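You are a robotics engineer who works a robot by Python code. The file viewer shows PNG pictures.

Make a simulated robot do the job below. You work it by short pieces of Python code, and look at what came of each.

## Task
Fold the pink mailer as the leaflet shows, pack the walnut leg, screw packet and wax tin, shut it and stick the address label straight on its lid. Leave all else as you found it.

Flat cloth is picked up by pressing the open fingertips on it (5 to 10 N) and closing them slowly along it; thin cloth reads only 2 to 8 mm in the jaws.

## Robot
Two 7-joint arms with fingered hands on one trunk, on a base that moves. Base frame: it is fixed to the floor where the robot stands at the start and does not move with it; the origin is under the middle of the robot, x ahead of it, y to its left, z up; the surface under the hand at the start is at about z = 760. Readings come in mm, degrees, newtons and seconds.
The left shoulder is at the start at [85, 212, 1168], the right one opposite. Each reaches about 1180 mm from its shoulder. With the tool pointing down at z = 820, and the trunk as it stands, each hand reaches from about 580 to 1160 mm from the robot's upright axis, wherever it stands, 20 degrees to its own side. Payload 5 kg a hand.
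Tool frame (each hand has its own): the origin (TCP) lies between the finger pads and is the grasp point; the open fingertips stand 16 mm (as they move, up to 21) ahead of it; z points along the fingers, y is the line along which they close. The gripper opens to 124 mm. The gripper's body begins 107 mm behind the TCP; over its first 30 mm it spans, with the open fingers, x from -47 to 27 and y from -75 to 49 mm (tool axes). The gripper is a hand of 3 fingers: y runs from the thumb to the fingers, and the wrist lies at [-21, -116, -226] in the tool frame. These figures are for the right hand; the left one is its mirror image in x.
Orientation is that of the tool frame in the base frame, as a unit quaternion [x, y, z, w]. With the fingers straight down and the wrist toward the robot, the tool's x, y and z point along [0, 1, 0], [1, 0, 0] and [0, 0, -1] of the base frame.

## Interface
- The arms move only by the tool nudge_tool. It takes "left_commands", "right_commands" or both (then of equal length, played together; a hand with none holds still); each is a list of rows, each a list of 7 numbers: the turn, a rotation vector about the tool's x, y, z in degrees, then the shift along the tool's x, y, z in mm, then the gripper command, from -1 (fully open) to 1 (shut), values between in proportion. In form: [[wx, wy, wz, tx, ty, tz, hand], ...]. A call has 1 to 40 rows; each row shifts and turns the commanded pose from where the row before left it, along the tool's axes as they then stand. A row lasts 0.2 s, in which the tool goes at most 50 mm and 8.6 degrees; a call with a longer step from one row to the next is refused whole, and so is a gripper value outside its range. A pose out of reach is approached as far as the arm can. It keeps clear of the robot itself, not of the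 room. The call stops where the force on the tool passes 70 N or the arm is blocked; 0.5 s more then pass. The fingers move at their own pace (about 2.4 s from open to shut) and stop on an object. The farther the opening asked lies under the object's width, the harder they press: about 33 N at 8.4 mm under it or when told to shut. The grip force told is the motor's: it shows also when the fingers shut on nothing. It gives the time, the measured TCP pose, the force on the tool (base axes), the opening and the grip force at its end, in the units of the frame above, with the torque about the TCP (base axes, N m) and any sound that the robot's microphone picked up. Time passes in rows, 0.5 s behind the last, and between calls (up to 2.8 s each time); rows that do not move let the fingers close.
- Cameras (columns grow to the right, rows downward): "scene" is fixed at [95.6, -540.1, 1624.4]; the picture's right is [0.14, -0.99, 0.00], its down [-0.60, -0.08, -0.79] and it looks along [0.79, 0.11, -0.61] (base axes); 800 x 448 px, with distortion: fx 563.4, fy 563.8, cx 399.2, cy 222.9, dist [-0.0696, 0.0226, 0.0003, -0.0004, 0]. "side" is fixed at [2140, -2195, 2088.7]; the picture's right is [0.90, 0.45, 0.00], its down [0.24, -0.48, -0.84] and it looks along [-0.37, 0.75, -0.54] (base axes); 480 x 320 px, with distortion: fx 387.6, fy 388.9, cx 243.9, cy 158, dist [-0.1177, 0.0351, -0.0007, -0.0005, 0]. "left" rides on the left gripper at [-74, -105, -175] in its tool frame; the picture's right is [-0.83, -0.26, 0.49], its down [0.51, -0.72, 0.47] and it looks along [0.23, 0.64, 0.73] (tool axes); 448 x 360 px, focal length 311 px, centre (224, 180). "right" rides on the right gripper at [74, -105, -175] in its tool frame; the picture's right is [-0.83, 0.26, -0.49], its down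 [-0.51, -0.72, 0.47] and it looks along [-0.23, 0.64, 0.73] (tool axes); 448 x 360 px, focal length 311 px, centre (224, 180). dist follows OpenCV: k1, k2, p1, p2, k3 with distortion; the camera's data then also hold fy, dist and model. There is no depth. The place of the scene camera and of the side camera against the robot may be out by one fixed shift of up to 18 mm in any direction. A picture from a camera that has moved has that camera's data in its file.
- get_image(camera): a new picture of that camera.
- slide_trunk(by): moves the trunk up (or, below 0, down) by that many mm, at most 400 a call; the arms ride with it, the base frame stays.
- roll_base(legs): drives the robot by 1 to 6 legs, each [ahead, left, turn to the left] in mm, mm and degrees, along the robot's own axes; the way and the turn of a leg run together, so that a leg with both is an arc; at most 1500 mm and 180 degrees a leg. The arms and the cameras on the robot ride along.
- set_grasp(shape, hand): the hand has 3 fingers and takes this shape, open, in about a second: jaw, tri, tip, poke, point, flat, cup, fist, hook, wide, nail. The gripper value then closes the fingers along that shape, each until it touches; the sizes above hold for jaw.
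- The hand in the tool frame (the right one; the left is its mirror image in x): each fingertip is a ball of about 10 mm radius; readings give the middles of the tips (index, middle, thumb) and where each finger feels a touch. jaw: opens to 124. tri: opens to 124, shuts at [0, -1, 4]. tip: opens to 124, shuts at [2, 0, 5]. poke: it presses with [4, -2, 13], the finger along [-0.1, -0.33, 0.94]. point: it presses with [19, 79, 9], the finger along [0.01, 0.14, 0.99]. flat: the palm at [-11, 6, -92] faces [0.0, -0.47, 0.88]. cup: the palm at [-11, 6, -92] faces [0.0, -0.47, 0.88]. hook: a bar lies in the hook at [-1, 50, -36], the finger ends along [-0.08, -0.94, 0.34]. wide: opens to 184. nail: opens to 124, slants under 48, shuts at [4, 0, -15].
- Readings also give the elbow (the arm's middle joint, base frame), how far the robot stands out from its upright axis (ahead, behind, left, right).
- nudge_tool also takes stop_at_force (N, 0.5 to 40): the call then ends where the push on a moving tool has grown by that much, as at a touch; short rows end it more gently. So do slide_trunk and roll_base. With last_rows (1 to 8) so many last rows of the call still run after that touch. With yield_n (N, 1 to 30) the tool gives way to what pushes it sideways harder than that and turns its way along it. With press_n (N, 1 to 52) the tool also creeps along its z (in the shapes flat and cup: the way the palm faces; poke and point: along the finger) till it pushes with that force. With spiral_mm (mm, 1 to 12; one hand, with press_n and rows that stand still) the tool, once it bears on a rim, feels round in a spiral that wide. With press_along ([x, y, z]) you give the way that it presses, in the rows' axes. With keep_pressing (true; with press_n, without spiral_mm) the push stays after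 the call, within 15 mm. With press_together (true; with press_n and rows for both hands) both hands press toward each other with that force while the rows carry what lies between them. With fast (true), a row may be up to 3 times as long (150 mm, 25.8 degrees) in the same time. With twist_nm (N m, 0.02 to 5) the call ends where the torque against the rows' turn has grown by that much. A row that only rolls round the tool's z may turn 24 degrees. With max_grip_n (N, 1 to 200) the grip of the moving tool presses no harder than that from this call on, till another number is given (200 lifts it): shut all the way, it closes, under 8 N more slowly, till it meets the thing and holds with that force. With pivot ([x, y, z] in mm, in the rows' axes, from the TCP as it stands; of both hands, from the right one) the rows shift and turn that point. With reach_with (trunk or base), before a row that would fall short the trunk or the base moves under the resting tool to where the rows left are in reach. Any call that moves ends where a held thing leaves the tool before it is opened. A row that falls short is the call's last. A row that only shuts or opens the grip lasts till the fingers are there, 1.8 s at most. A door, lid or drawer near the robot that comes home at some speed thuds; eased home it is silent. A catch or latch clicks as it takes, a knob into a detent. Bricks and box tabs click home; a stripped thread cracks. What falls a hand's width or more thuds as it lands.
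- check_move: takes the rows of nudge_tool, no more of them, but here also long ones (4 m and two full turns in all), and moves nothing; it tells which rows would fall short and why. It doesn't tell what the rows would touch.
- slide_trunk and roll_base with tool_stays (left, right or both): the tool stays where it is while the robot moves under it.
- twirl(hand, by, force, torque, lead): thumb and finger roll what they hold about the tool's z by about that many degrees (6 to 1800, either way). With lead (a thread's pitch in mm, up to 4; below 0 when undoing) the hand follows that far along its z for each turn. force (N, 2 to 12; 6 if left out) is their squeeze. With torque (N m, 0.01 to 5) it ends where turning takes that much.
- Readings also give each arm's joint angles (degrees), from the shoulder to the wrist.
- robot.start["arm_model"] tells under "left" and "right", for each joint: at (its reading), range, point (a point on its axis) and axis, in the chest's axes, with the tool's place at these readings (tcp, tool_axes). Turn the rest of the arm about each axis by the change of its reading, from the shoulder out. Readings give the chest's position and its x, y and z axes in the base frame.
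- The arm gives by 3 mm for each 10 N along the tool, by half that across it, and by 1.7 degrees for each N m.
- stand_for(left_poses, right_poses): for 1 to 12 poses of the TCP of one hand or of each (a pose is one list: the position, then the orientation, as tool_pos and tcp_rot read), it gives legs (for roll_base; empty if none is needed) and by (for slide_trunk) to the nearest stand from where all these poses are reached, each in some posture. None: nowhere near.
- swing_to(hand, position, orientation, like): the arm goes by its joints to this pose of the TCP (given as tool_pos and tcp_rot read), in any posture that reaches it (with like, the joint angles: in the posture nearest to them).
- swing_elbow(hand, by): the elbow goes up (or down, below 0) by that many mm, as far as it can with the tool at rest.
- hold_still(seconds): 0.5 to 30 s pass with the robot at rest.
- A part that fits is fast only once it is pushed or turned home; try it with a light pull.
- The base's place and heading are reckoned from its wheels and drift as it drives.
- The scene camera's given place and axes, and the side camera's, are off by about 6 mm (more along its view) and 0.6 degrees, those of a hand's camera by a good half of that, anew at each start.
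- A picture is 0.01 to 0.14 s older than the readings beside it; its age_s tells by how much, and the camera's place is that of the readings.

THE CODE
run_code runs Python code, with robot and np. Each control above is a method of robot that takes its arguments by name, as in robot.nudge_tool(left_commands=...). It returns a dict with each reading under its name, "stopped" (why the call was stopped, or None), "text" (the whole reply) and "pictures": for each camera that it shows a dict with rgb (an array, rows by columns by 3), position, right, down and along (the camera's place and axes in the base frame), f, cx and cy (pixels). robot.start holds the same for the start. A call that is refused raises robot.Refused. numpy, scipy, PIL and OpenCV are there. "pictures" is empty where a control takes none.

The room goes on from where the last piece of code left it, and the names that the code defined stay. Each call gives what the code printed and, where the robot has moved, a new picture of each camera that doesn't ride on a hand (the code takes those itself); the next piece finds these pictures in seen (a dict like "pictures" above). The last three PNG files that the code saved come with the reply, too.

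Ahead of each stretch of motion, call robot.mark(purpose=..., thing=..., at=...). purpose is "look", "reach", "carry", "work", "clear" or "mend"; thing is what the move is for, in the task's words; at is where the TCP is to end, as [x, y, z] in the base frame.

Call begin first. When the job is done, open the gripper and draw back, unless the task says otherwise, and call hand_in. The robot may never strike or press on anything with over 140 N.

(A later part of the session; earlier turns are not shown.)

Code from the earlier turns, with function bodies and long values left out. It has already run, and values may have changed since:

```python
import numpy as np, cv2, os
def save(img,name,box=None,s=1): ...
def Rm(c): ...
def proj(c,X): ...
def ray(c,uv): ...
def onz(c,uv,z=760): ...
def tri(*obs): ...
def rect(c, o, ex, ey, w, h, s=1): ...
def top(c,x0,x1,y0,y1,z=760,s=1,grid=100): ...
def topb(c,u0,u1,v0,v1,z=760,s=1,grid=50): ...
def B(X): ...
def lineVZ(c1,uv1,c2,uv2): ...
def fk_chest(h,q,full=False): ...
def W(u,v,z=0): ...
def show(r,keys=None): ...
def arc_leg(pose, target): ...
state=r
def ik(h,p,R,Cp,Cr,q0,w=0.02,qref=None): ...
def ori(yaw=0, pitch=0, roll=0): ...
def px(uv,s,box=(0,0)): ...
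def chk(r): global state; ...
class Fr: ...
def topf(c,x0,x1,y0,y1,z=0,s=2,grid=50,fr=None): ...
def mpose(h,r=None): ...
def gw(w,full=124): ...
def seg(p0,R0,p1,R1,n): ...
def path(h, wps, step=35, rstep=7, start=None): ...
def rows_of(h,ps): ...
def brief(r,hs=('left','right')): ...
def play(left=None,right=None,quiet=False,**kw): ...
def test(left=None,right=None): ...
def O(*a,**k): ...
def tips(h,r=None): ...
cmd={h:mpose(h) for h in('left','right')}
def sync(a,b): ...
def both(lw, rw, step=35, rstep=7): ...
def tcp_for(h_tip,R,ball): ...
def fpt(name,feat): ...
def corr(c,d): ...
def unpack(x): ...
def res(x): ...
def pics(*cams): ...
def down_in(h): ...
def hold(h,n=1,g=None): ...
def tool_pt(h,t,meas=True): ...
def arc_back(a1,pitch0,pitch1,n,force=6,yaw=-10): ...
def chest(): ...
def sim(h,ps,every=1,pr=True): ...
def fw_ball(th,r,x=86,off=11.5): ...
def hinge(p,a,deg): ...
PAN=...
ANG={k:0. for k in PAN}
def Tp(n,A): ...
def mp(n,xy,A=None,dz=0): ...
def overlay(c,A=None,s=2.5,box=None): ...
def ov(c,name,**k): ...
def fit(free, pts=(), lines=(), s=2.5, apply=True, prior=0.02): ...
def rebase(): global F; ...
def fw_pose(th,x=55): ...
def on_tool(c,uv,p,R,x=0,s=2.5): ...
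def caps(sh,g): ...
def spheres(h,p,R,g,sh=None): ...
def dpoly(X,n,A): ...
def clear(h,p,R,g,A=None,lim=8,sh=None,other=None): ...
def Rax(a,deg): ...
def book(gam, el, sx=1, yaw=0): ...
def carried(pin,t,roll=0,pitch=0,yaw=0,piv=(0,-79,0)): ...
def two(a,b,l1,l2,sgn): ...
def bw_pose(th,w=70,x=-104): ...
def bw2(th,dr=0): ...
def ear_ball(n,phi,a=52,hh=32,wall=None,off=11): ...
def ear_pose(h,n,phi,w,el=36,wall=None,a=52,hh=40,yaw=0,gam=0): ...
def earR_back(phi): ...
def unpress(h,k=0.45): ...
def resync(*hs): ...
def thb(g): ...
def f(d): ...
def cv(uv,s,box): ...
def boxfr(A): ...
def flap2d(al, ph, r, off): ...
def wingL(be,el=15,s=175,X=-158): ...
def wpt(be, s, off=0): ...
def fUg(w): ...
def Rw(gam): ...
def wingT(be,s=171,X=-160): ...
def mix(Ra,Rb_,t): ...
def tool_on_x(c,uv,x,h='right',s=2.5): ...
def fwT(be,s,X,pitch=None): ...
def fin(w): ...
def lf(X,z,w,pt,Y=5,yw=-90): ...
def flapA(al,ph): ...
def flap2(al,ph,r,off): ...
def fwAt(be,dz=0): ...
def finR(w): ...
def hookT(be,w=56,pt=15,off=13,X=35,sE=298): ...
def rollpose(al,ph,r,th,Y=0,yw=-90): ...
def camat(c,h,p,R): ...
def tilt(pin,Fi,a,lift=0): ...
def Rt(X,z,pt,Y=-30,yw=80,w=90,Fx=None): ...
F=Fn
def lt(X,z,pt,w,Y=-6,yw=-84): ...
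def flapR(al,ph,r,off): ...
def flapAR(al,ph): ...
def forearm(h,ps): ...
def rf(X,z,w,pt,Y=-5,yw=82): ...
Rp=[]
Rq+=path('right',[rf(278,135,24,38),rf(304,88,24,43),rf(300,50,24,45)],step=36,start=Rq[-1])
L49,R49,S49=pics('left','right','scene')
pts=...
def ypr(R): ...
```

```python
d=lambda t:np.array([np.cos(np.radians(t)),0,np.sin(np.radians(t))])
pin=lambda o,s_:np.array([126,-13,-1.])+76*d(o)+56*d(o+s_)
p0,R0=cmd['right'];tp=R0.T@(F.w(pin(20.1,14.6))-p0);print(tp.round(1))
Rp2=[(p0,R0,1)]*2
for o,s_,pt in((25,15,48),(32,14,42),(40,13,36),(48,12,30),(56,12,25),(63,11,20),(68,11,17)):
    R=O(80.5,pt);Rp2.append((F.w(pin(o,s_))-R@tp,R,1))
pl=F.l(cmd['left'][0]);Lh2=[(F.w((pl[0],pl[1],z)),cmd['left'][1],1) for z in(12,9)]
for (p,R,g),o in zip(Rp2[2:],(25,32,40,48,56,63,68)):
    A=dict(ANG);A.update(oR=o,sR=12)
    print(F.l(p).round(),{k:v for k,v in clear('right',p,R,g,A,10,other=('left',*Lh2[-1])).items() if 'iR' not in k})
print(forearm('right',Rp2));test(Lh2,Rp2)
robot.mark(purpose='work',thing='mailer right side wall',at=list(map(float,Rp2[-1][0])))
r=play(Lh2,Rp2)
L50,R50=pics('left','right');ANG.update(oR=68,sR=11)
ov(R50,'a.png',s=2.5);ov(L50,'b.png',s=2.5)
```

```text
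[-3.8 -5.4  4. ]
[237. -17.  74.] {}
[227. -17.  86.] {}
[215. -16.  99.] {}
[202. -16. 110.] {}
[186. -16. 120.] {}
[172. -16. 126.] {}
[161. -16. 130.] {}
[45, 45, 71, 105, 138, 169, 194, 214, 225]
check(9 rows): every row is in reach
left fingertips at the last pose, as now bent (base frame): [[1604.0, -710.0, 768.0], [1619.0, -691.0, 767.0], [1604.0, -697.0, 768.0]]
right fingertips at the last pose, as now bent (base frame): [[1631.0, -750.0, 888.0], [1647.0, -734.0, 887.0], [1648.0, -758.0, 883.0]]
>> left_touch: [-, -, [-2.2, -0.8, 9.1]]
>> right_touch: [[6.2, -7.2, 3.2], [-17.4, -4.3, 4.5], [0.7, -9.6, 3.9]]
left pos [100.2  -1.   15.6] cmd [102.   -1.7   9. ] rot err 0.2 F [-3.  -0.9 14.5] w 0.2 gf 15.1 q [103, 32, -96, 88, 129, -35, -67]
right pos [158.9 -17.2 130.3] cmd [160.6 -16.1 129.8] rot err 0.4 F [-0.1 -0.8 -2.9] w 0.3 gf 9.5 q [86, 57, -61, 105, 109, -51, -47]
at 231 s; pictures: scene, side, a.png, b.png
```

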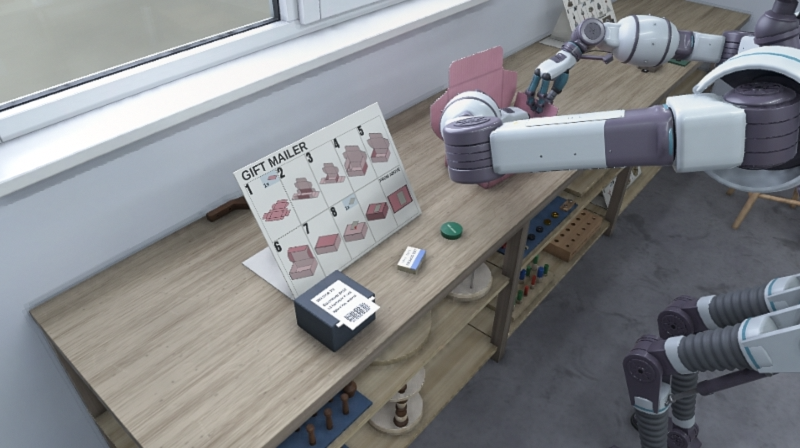

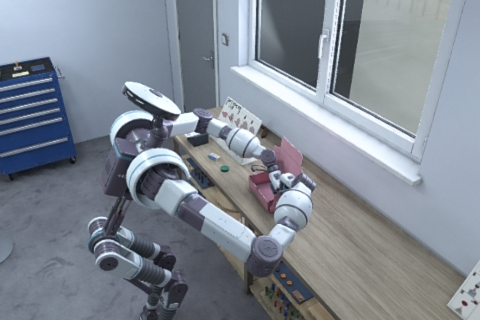

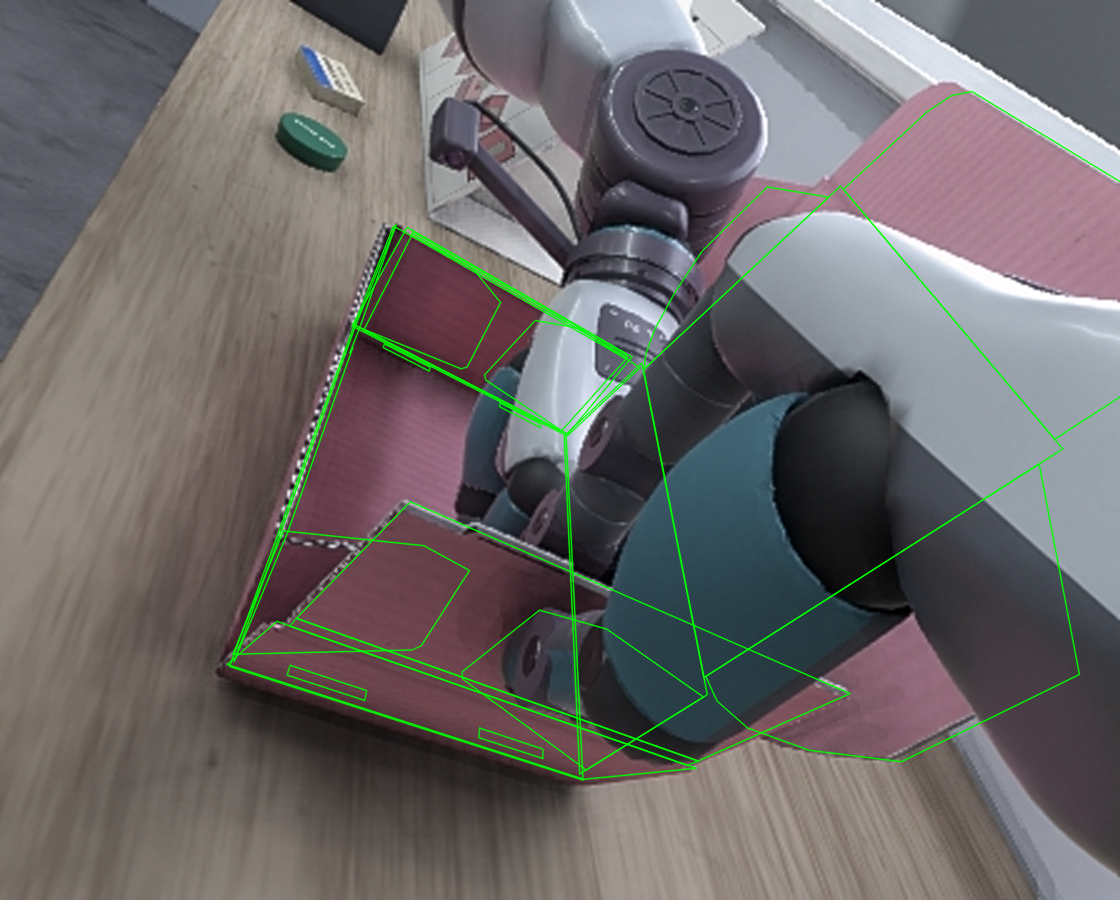

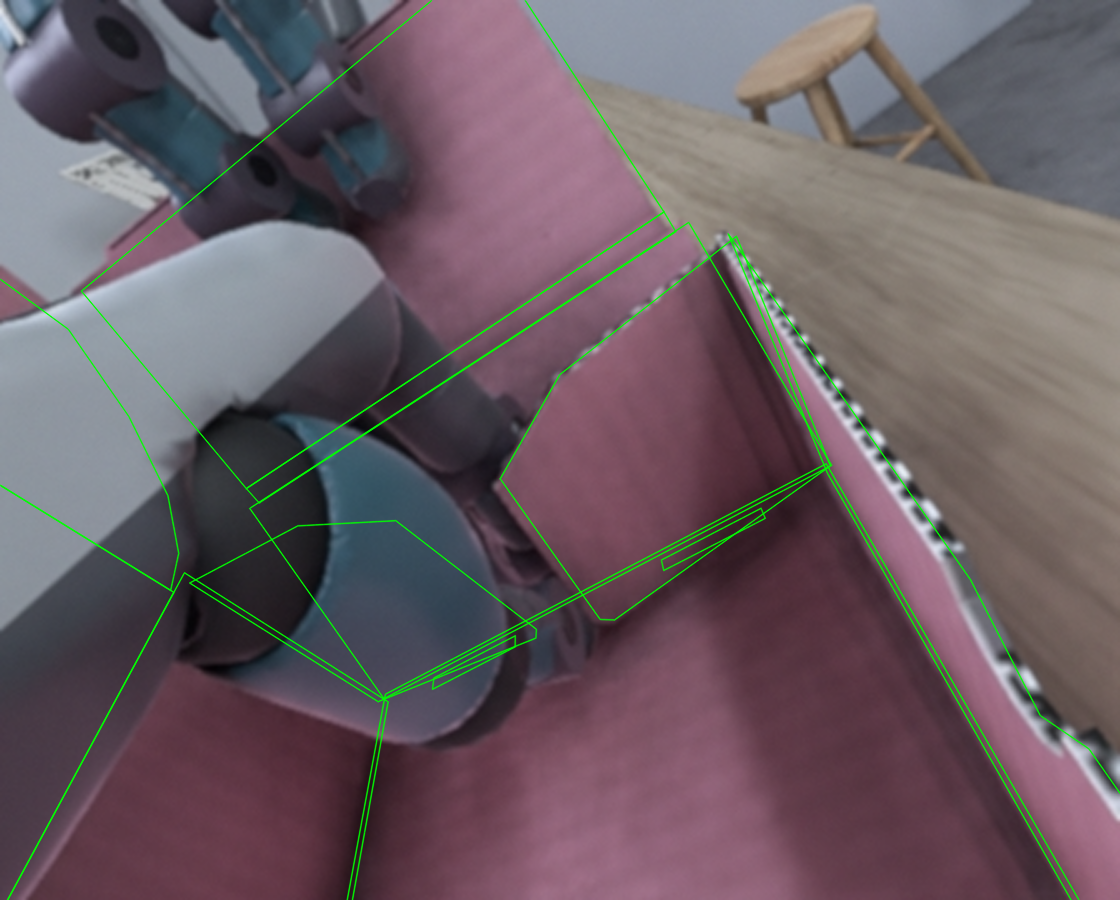

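```python
rows=[((163,-16,130),17,.77),((171,-15,131),20,.58),((188,-14,144),25,.55),((214,-14,157),31,.55),((242,-13,147),33.3,.61),((270,-12,136),35.7,.61),((299,-11,125),38,.61),((311,-11,100),40.5,.61),((324,-11,76),43,.61),((321,-11,57),44,.61)]
Rq2=[(F.w(p),O(80.5+min(i,6)/4,pt),g) for i,(p,pt,g) in enumerate(rows)]+[rf(300,50,24,45)]
print(forearm('right',Rq2));test(None,Rq2)
robot.mark(purpose='reach',thing='mailer right side flap',at=list(map(float,Rq2[-1][0])))
r=play(None,Rq2)
L51,R51=pics('left','right');ANG.update(oR=34,sR=6)
ov(R51,'a.png',s=2.5);ov(L51,'b.png',s=2.5)
```

```text
[217, 210, 206, 199, 186, 169, 152, 122, 92, 72, 50]
check(11 rows): every row is in reach
right fingertips at the last pose, as now bent (base frame): [[1753.0, -848.0, 796.0], [1770.0, -831.0, 796.0], [1768.0, -854.0, 783.0]]
>> left_touch: [-, -, [-1.7, 0.7, 9.4]]
left pos [100.4  -1.   15.5] cmd [102.   -1.7   9. ] rot err 0.3 F [-3.4 -0.7 12.7] w 0.2 gf 15.2 q [103, 33, -96, 88, 129, -35, -67]
right pos [318.7 -10.4  35.9] cmd [319.1 -11.2  37.3] rot err 0.3 F [-0.  -0.4  0.4] w 24.5 gf 0.1 q [56, 56, -35, 81, 145, -67, -95]
at 235 s; pictures: scene, side, a.png, b.png
```

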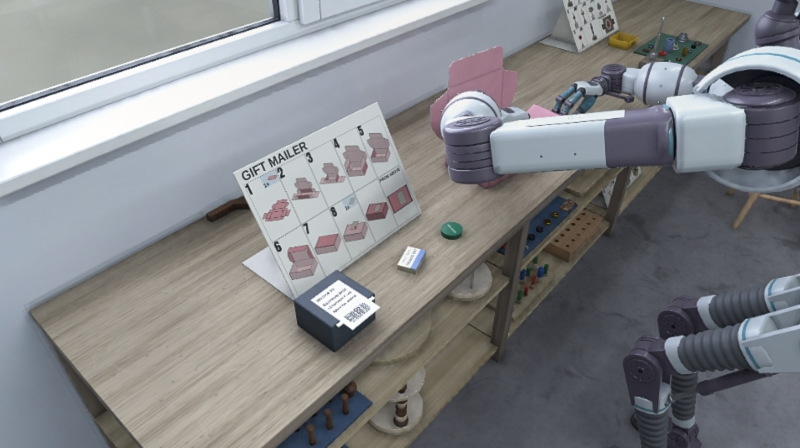

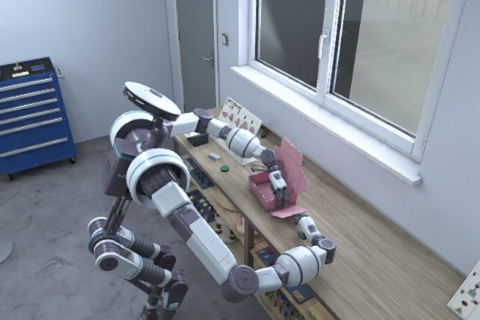

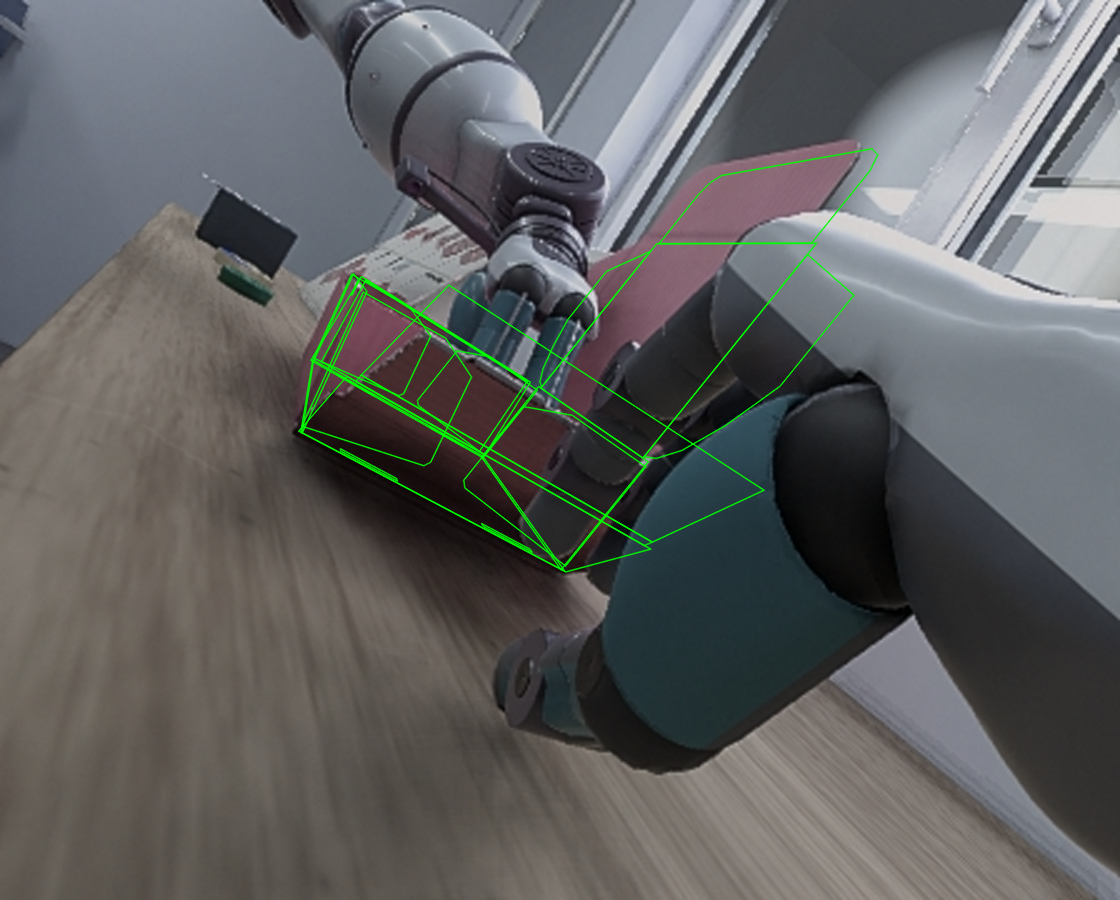

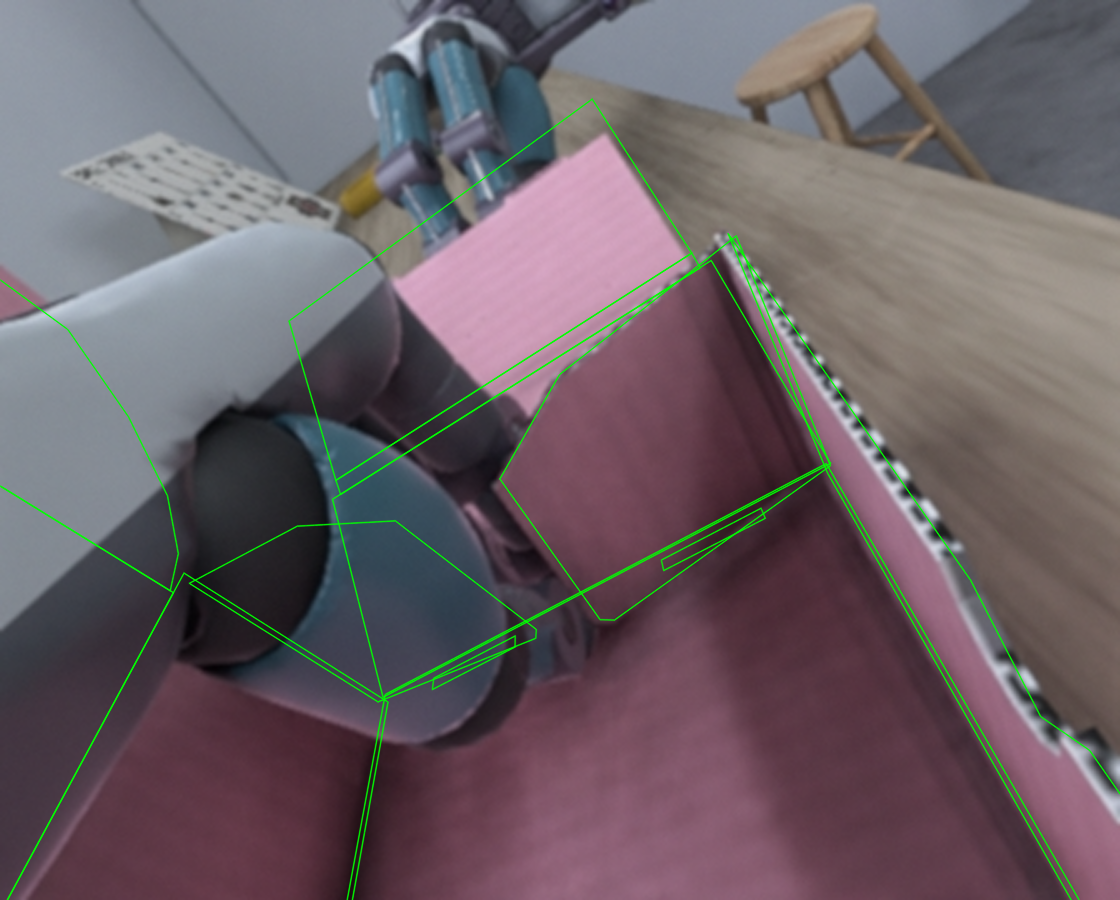

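```python
fit(['oR','sR'],[(R51,'iR',(280.4,-73),(421,333)),(L51,'iR',(280.4,-73),(607,133)),(R51,'oR',(202,-80),(338,396))])
print(mp('iR',(280.4,0)).round())
def push_al(p,R,g,ph,h='right'):
    for al in np.arange(20,100,1.):
        A=dict(ANG);A.update(flapAR(al,ph));c=clear(h,p,R,g,A,0)
        if not any('iR' in k or 'oR' in k or 'sR' in k for k in c): return al
Re=[rf(280,53,24,46),rf(262,58,24,47)]
for al,ph,w,pt in((33,8,24,47),(39,12,30,47),(45,16,36,47),(51,19,42,47),(57,22,48,47)):
    f_=flapR(al,ph,52,11);Re.append(rf(f_[0],f_[1],w,pt))
for (p,R,g),ph in zip(Re,(3,3,8,12,16,19,22)):
    print(F.l(p).round(),push_al(p,R,g,ph),clear('right',p,R,g,None,10,other=('left',*cmd['left'],1)).get('thumb/table'))
print(forearm('right',Re))
```

```text
{'oR': 26.9, 'sR': 5.1} res [ 1.7 -0.2  2.8  0.4 -0.7 -0.4]
[[260.   0.  75.]]
[299. -11.  40.] 21.0 None
[281. -11.  45.] 28.0 None
[259. -11.  57.] 20.0 None
[251. -11.  69.] 20.0 None
[240. -12.  80.] 22.0 None
[229. -12.  89.] 26.0 None
[216. -12.  95.] 29.0 None
[43, 42, 52, 62, 71, 78, 83]
at 235 s; pictures: none, as the robot has not moved
```

```python
Re=[rf(278,51,24,46),rf(258,54,24,47)]
for al,ph,w,pt in((31,6,24,47),(38,8,28,47),(44,10,34,47)):
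    f_=flapR(al,ph,54,12);Re.append(rf(f_[0],f_[1],w,pt))
Le=[(cmd['left'][0],cmd['left'][1],1)]*5
for p,pt in(((102,-1.5,22),19.4),((103,-1.5,45),19.4),((103,-1.5,70),19),((99,-1,92),17),((68,0,100),14),((30,0,92),11),((-5,0,72),8),((-28,0,48),6),((-35,0,27),5),((-35,0,16),5),((-35,0,10.5),5)):
    Le.append((F.w(p),O(-88,pt),1))
A=dict(ANG);A.update(flapAR(45,8));A.update(eFR=88,eBR=88)
for q in Le[8:]: print(F.l(q[0]).round(),clear('left',*q,A,12,other=('right',*Re[-1])))
print(forearm('right',Re),forearm('left',Le[5:]));test(Le,Re)
_=sim('left',Le[5:],3)
```

```text
[99. -1. 92.] {}
[ 68.  -0. 100.] {}
[30.  0. 92.] {}
[-5.  0. 72.] {}
[-28.  -0.  48.] {}
[-35.  -0.  27.] {'thumb/base': 11}
[-35.  -0.  16.] {'index/base': 2, 'middle/base': 2, 'thumb/base': 0, 'index/table': 4, 'middle/table': 4, 'thumb/table': 2}
[-35.  -0.  10.] {'index/base': -4, 'middle/base': -4, 'thumb/base': -6, 'index/table': -2, 'middle/table': -2, 'thumb/table': -3}
[41, 39, 47, 59, 68] [138, 161, 185, 213, 230, 232, 221, 202, 183, 172, 167]
check(16 rows): every row is in reach
left fingertips at the last pose, as now bent (base frame): [[1499.0, -620.0, 767.0], [1515.0, -600.0, 767.0], [1501.0, -608.0, 770.0]]
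right fingertips at the last pose, as now bent (base frame): [[1688.0, -792.0, 850.0], [1707.0, -775.0, 850.0], [1715.0, -809.0, 817.0]]
0 [104, 33, -96, 88, 129, -36, -67] 0.0 elbow [-407.0, -263.0, 317.0] wrist [-83.0, 13.0, 196.0]
3 [111, 34, -98, 92, 127, -37, -59] 0.0 elbow [-416.0, -256.0, 372.0] wrist [-78.0, 14.0, 274.0]
6 [115, 40, -102, 93, 124, -44, -59] 0.0 elbow [-457.0, -283.0, 397.0] wrist [-152.0, 16.0, 279.0]
9 [112, 40, -104, 90, 122, -43, -62] 0.0 elbow [-458.0, -287.0, 377.0] wrist [-171.0, 17.0, 231.0]
10 [112, 40, -104, 90, 122, -43, -62] 0.0 elbow [-457.0, -286.0, 374.0] wrist [-171.0, 17.0, 225.0]
at 235 s; pictures: scene, side
```

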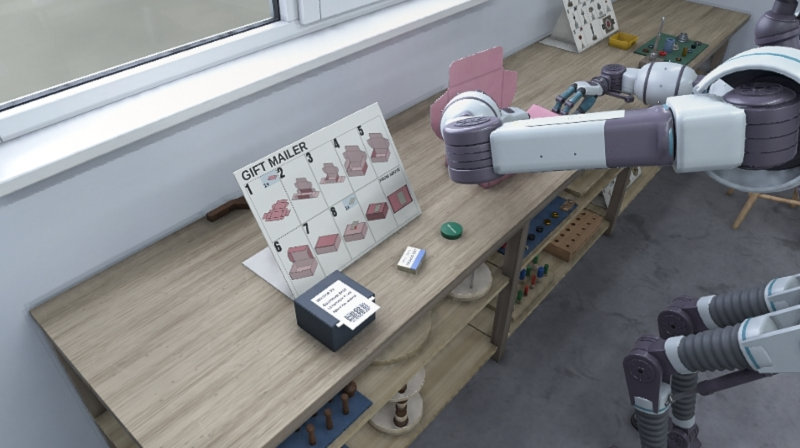

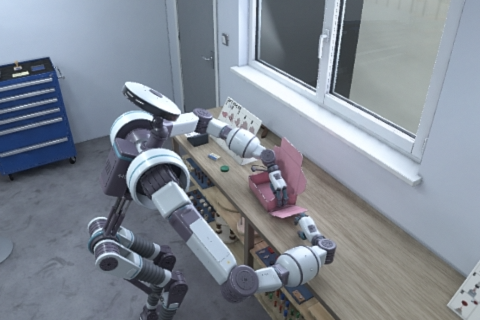

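```python
robot.mark(purpose='work',thing='mailer right side wall',at=list(map(float,Re[-1][0])))
r=play(None,Re)
L52,R52=pics('left','right');ANG.update(flapAR(45,8))
ov(R52,'a.png',s=2.5);ov(L52,'b.png',s=2.5)
```

```text
>> left_touch: [-, -, [-2.3, 0.0, 9.9]]
>> right_touch: [-, [-14.0, 60.8, -11.4], -]
left pos [100.5  -1.1  15.4] cmd [102.   -1.7   9. ] rot err 0.3 F [-2.6 -0.1 13. ] w 0.2 gf 15.0 q [103, 33, -96, 88, 129, -35, -67]
right pos [246.2 -11.7  74.7] cmd [247.7 -11.6  76.2] rot err 0.3 F [ 0.  -0.4 -0.4] w 33.1 gf 0.1 q [57, 54, -35, 89, 144, -60, -90]
at 236 s; pictures: scene, side, a.png, b.png
```

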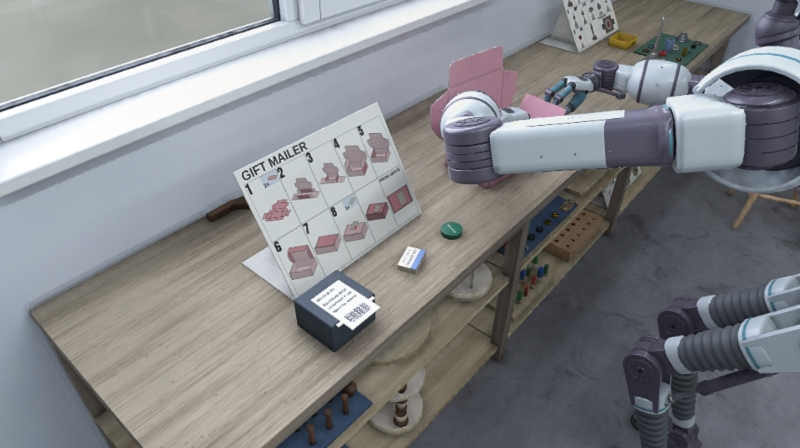

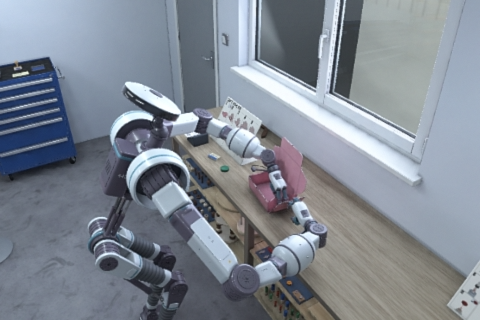

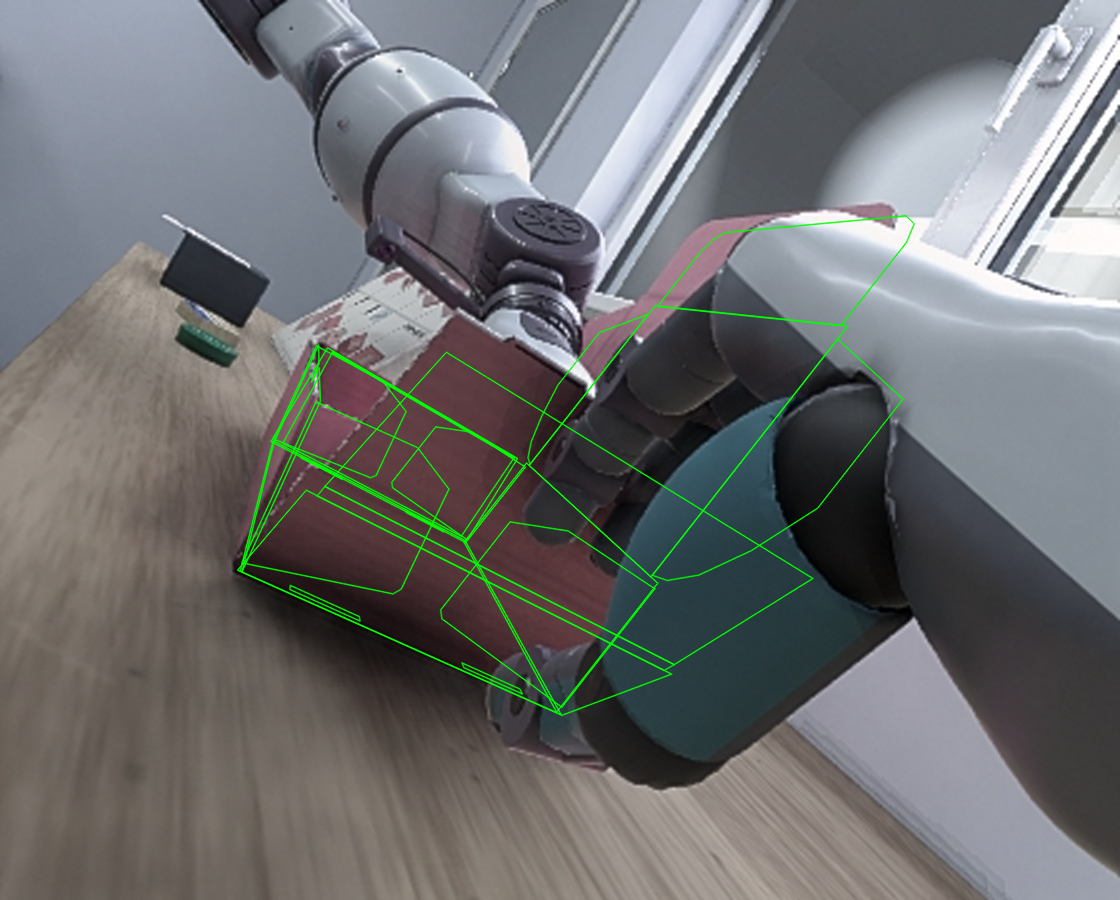

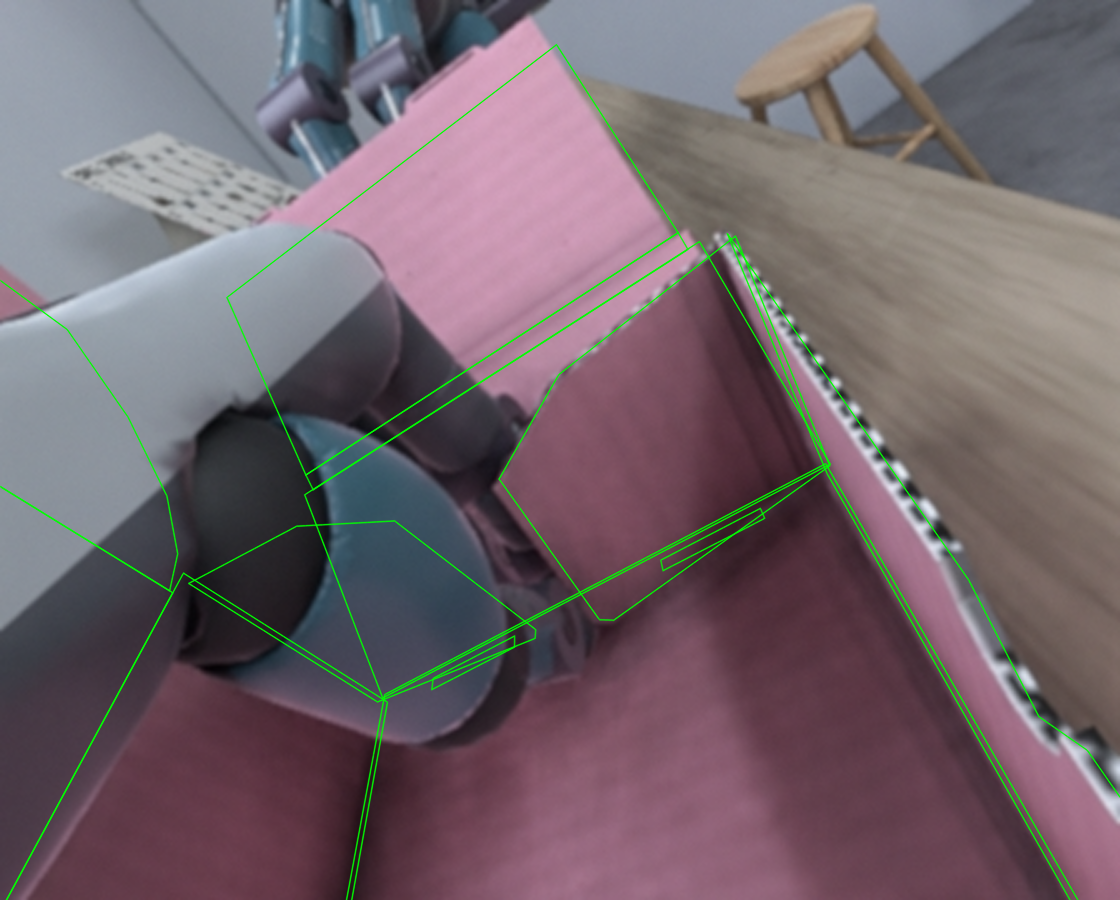

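```python
fit(['oR','sR'],[(R52,'iR',(280.4,-73),(455,314)),(L52,'iR',(280.4,-73),(528,17)),(L52,'oR',(202,-80),(688,230))])
robot.mark(purpose='work',thing='mailer floor (hold down)',at=list(map(float,Le[-1][0])))
r=play(Le[5:],None)
L53,R53=pics('left','right');ANG.update(eFR=88,eBR=88)
ov(R53,'a.png',s=2.5);ov(L53,'b.png',s=2.5)
```

```text
{'oR': 54.9, 'sR': 1.2} res [ 1.3  0.3  3.4 -0.9  1.5 -0.5]
>> left_touch: [-, -, [-0.9, -1.9, 8.7]]
left pos [-35.2   0.8  16. ] cmd [-35.   -0.   10.5] rot err 0.2 F [-1.6 -1.9 15.4] w 0.2 gf 15.0 q [112, 40, -104, 90, 123, -43, -62]
right pos [246.6 -11.7  74.5] cmd [247.7 -11.6  76.2] rot err 0.4 F [-0.6 -0.4 -0.1] w 33.0 gf 0.0 q [57, 54, -35, 89, 144, -60, -90]
at 239 s; pictures: scene, side, a.png, b.png
```

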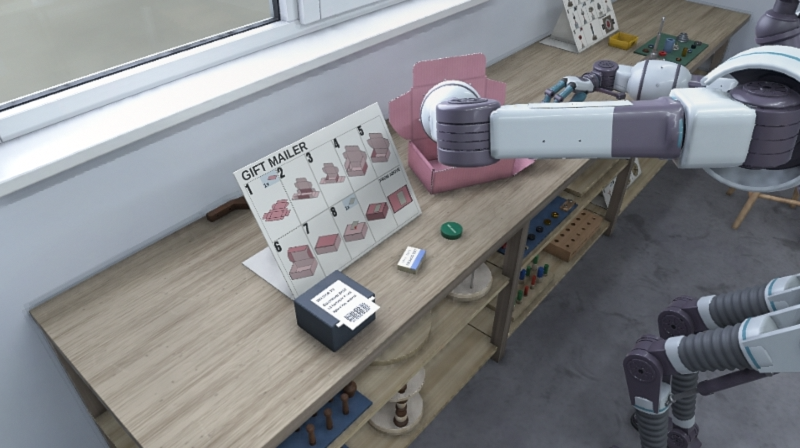

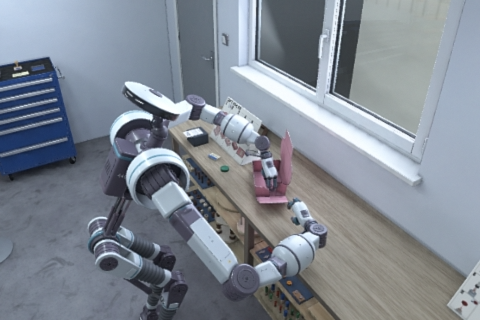

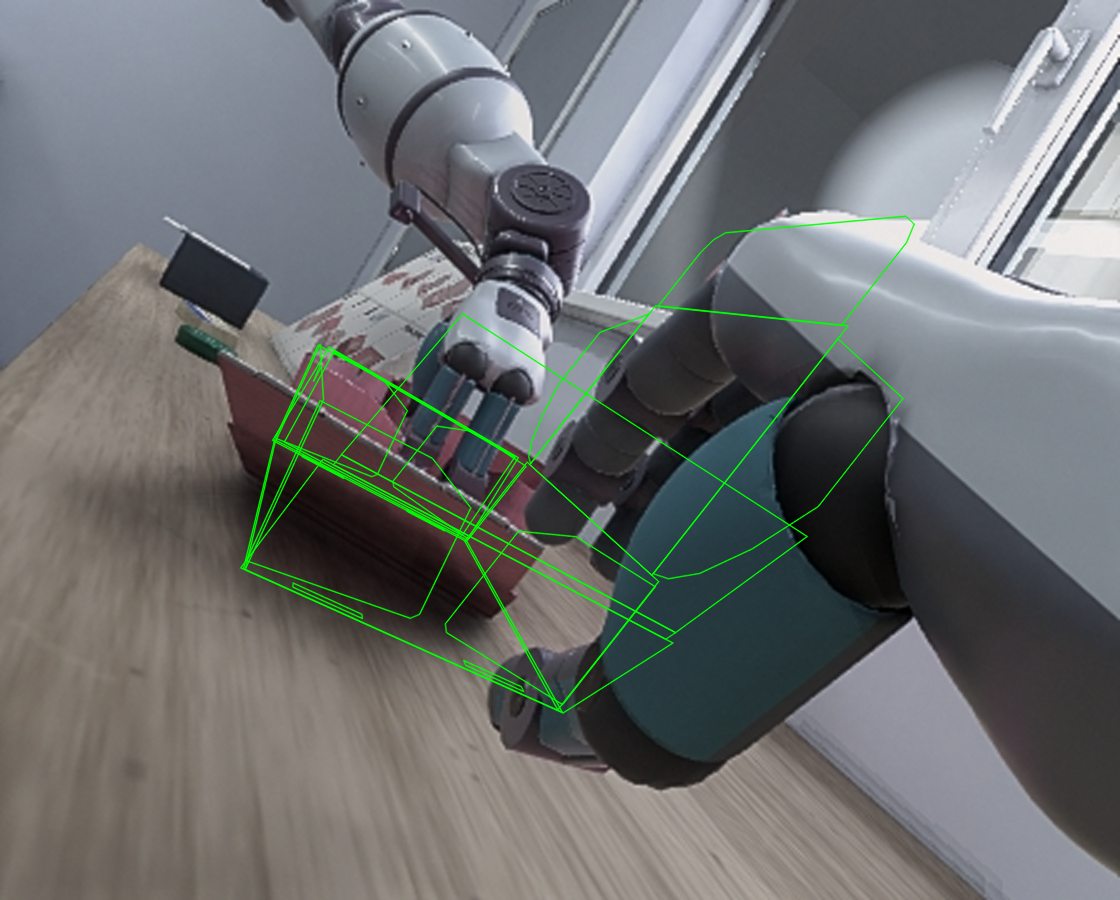

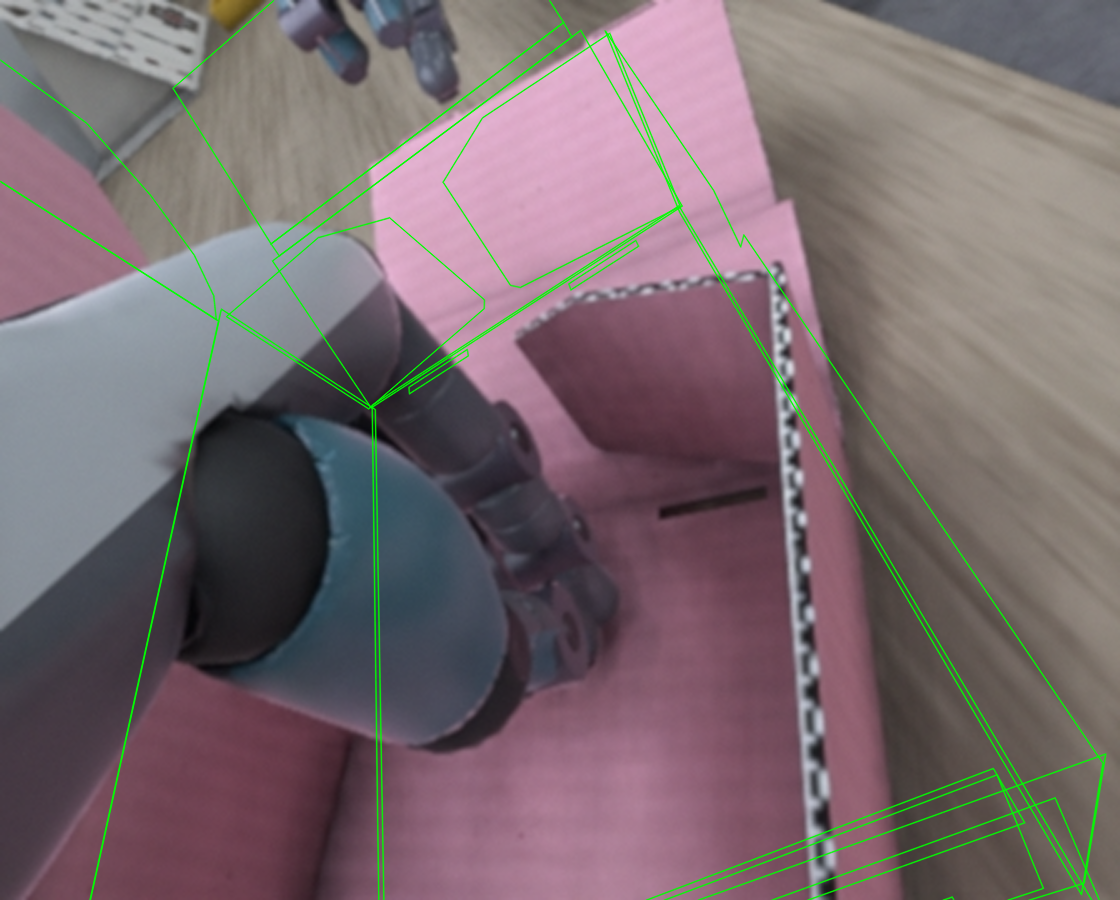

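```python
S53=pics('scene')[0]
ANG.update(x=-100,y=0,yaw=-20,oR=27,sR=3,eFR=70)
pts=[(L53,'base',(119.7,-26),(660,513)),(L53,'base',(119.7,-58),(767,492)),(L53,'fw',(123,-154),(778,268)),(L53,'eFR',(197,-136.4),(516,343)),(L53,'eFR',(197,-85),(598,449)),(L53,'oR',(202,-80),(792,201)),(L53,'iR',(280.4,73),(370,168)),
(R53,'iR',(280.4,-73),(218,355)),(R53,'iR',(280.4,73),(543,550)),(R53,'oR',(202,-80),(229,424)),(R53,'oR',(202,80),(514,596)),(R53,'base',(126,79),(490,617)),(R53,'base',(126,-79),(248,473))]
fit(['x','y','yaw','oR','sR','eFR','fw'],pts)
ANG['eBR']=ANG['eFR']
ov(R53,'a.png',s=2.5);ov(L53,'b.png',s=2.5);ov(S53,'c.png',s=4,box=(330,40,600,240))
for n,xy in (('base',(-126,-79)),('base',(-126,79)),('base',(126,-79)),('wL',(-181,222)),('wL',(-181,278)),('iR',(280,-73))): print(n,B(F.w(mp(n,xy))[0]).round())
```

```text
{'x': -109.9, 'y': 34.5, 'yaw': -20.2, 'oR': 25.8, 'sR': 1.8, 'eFR': 76.4, 'fw': 84.5} res [ 2.   0.2  1.7  0.6 -0.2 -0.6  0.9 -0.2 -0.2  0.5  2.9 -0.3  4.8 -1.9
  2.5  0.1  0.8  0.8  2.7  0.3  2.8  1.3  2.1  1.2  3.8  0.7]
base [1374.  328.  763.]
base [1449.  467.  763.]
base [1596.  209.  761.]
wL [1409.  507.  904.]
wL [1412.  513.  959.]
iR [1720.  149.  830.]
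at 239 s; pictures: a.png, b.png, c.png
```

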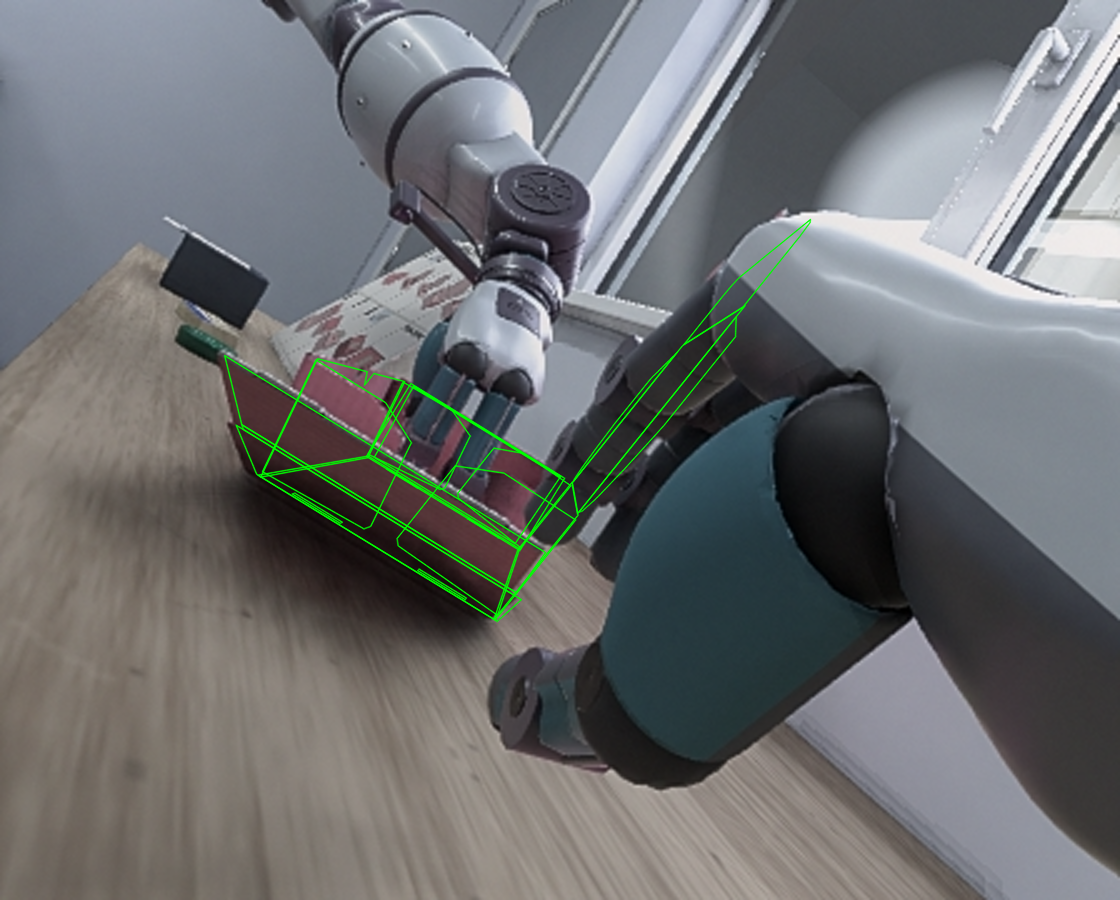

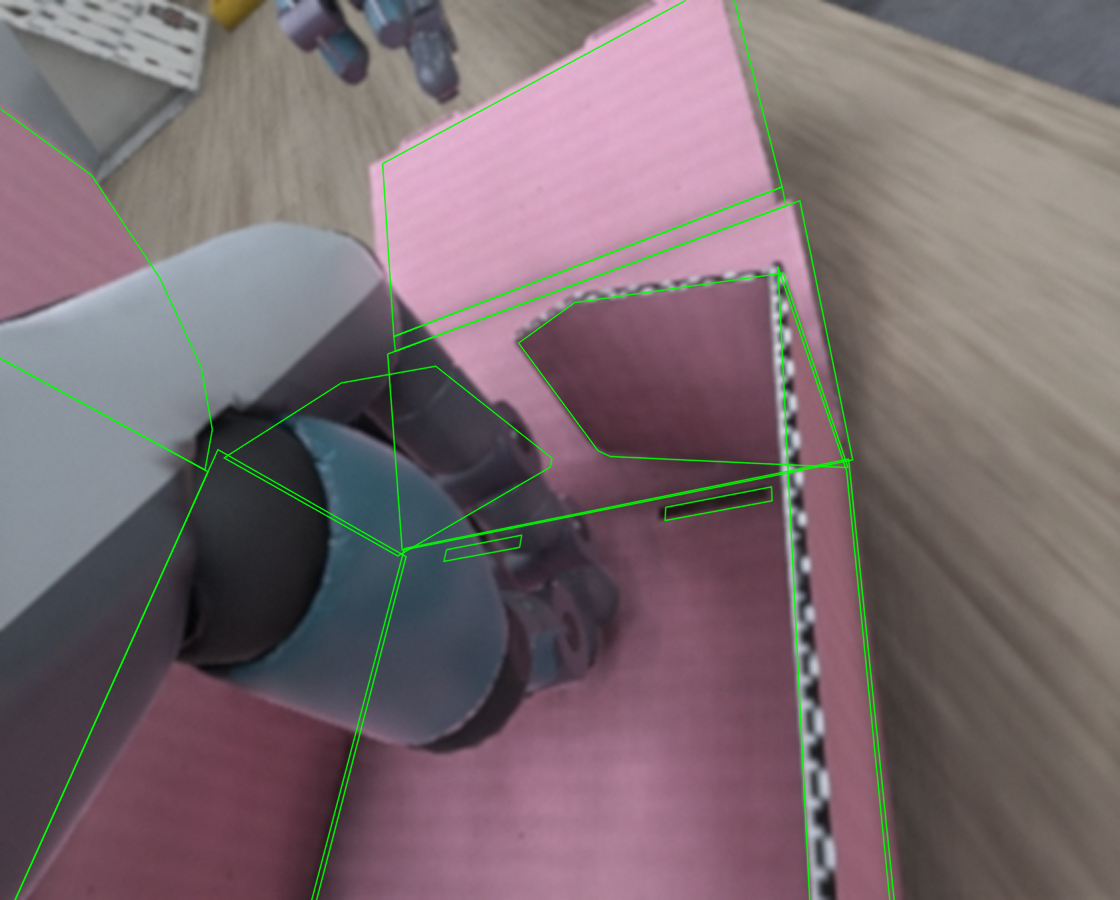

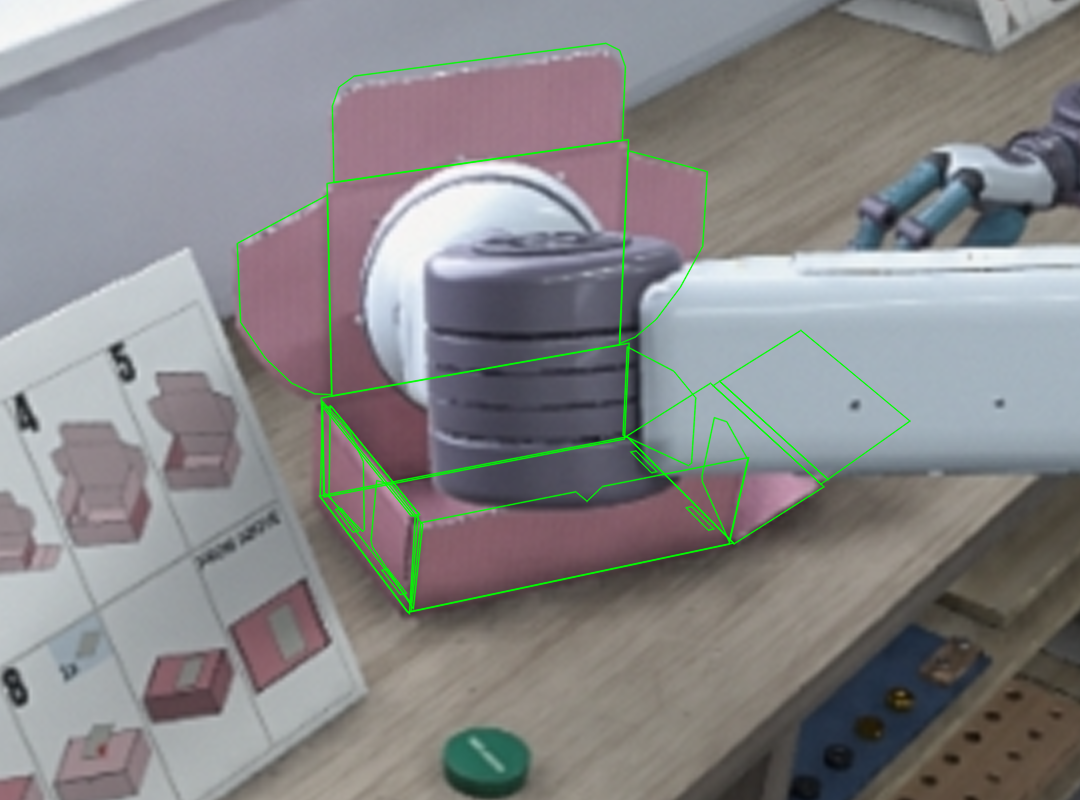

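```python
rebase();print(F.ang,B(F.o),F.l(cmd['left'][0]).round(),ypr(cmd['left'][1]),F.l(cmd['right'][0]).round(),ypr(cmd['right'][1]),tips('right').round())
def dleaf(X):
    X=np.array([B(x) for x in np.atleast_2d(X)]);a=np.array([290,760.]);b=np.array([447,1034.]);c=np.array([485,760.])
    def dseg(P,a,b):
        t=np.clip((P-a)@(b-a)/((b-a)@(b-a)),0,1);return np.linalg.norm(P-a-t[:,None]*(b-a),axis=1)
    du=np.maximum(np.maximum(X[:,0]-1281,870-X[:,0]),0)
    return np.hypot(du,np.minimum(dseg(X[:,1:],a,b),dseg(X[:,1:],a,c)))
def armpts(h,q,Cp,Cr):
    pts=Cp+fk_chest(h,q,True)[2]@Cr.T;P=[];rr=[]
    for t,r_ in((0,60),(0.2,70),(0.35,85),(0.55,85),(0.8,62),(1,62)): P.append(pts[5]+(pts[4]-pts[5])*t);rr.append(r_)
    for t in (0.5,1): P.append(pts[4]+(pts[3]-pts[4])*t);rr.append(65)
    return np.array(P),np.array(rr)
def leafclr(h,ps):
    q=np.array(state[h+'_joint angles']);Cp,Cr=chest();out=[]
    for p,R,g in ps:
        q,ep,er=ik(h,p,R,Cp,Cr,q);P,rr=armpts(h,q,Cp,Cr)
        cam=p+R@np.array([74 if h=='right' else -74,-105,-175.])
        P=np.r_[P,[cam],[p],[p+R@np.array([0,-30,-110.])],[p+R@np.array([0,-70,-170.])]];rr=np.r_[rr,30,25,60,50]
        out.append(int((dleaf(P)-rr).min()))
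    return out
yl=ypr(cmd['left'][1])[0][0]
Lm=[(F.w(p),O(yl,5),1) for p in((82,-6,22),(55,-5,26),(20,-3,26),(-15,-1,25),(-30,0,21),(-30,0,14),(-30,0,10.5))]
print(leafclr('left',[(*cmd['left'],1)]+Lm));_=sim('left',Lm,6)
for q in Lm: print(clear('left',*q,None,12))
```

```text
-60.705099007531544 [1522.3732312   337.78376928  762.        ] [82. -7. 10.] (array([-67.8,   5. ]), array([ 0.08,  0.03, -1.  ])) [351.  80.  76.] (array([102.2,  47. ]), array([-0.71, -0.15, -0.68])) [[330.  66.  91.]
 [326.  90.  90.]
 [367.  83.  51.]]
[88, 92, 77, 56, 33, 21, 18, 17]
0 [113, 40, -104, 90, 123, -43, -62] 0.0 elbow [-216.0, -422.0, 382.0] wrist [-51.0, -37.0, 237.0]
6 [109, 43, -100, 79, 129, -53, -75] 0.0 elbow [-226.0, -446.0, 366.0] wrist [-163.0, -31.0, 225.0]
{'index/base': 8, 'middle/base': 8, 'thumb/base': 6, 'index/table': 10, 'middle/table': 10, 'thumb/table': 8}
{'thumb/base': 10}
{'middle/base': 12, 'thumb/base': 10}
{'index/base': 11, 'middle/base': 11, 'thumb/base': 9, 'thumb/table': 11}
{'index/base': 7, 'middle/base': 7, 'thumb/base': 5, 'index/table': 9, 'middle/table': 9, 'thumb/table': 7}
{'index/base': 0, 'middle/base': 0, 'thumb/base': -2, 'index/table': 2, 'middle/table': 2, 'thumb/table': 0}
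{'index/base': -4, 'middle/base': -4, 'thumb/base': -6, 'index/table': -2, 'middle/table': -2, 'thumb/table': -3}
at 239 s; pictures: none, as the robot has not moved
```

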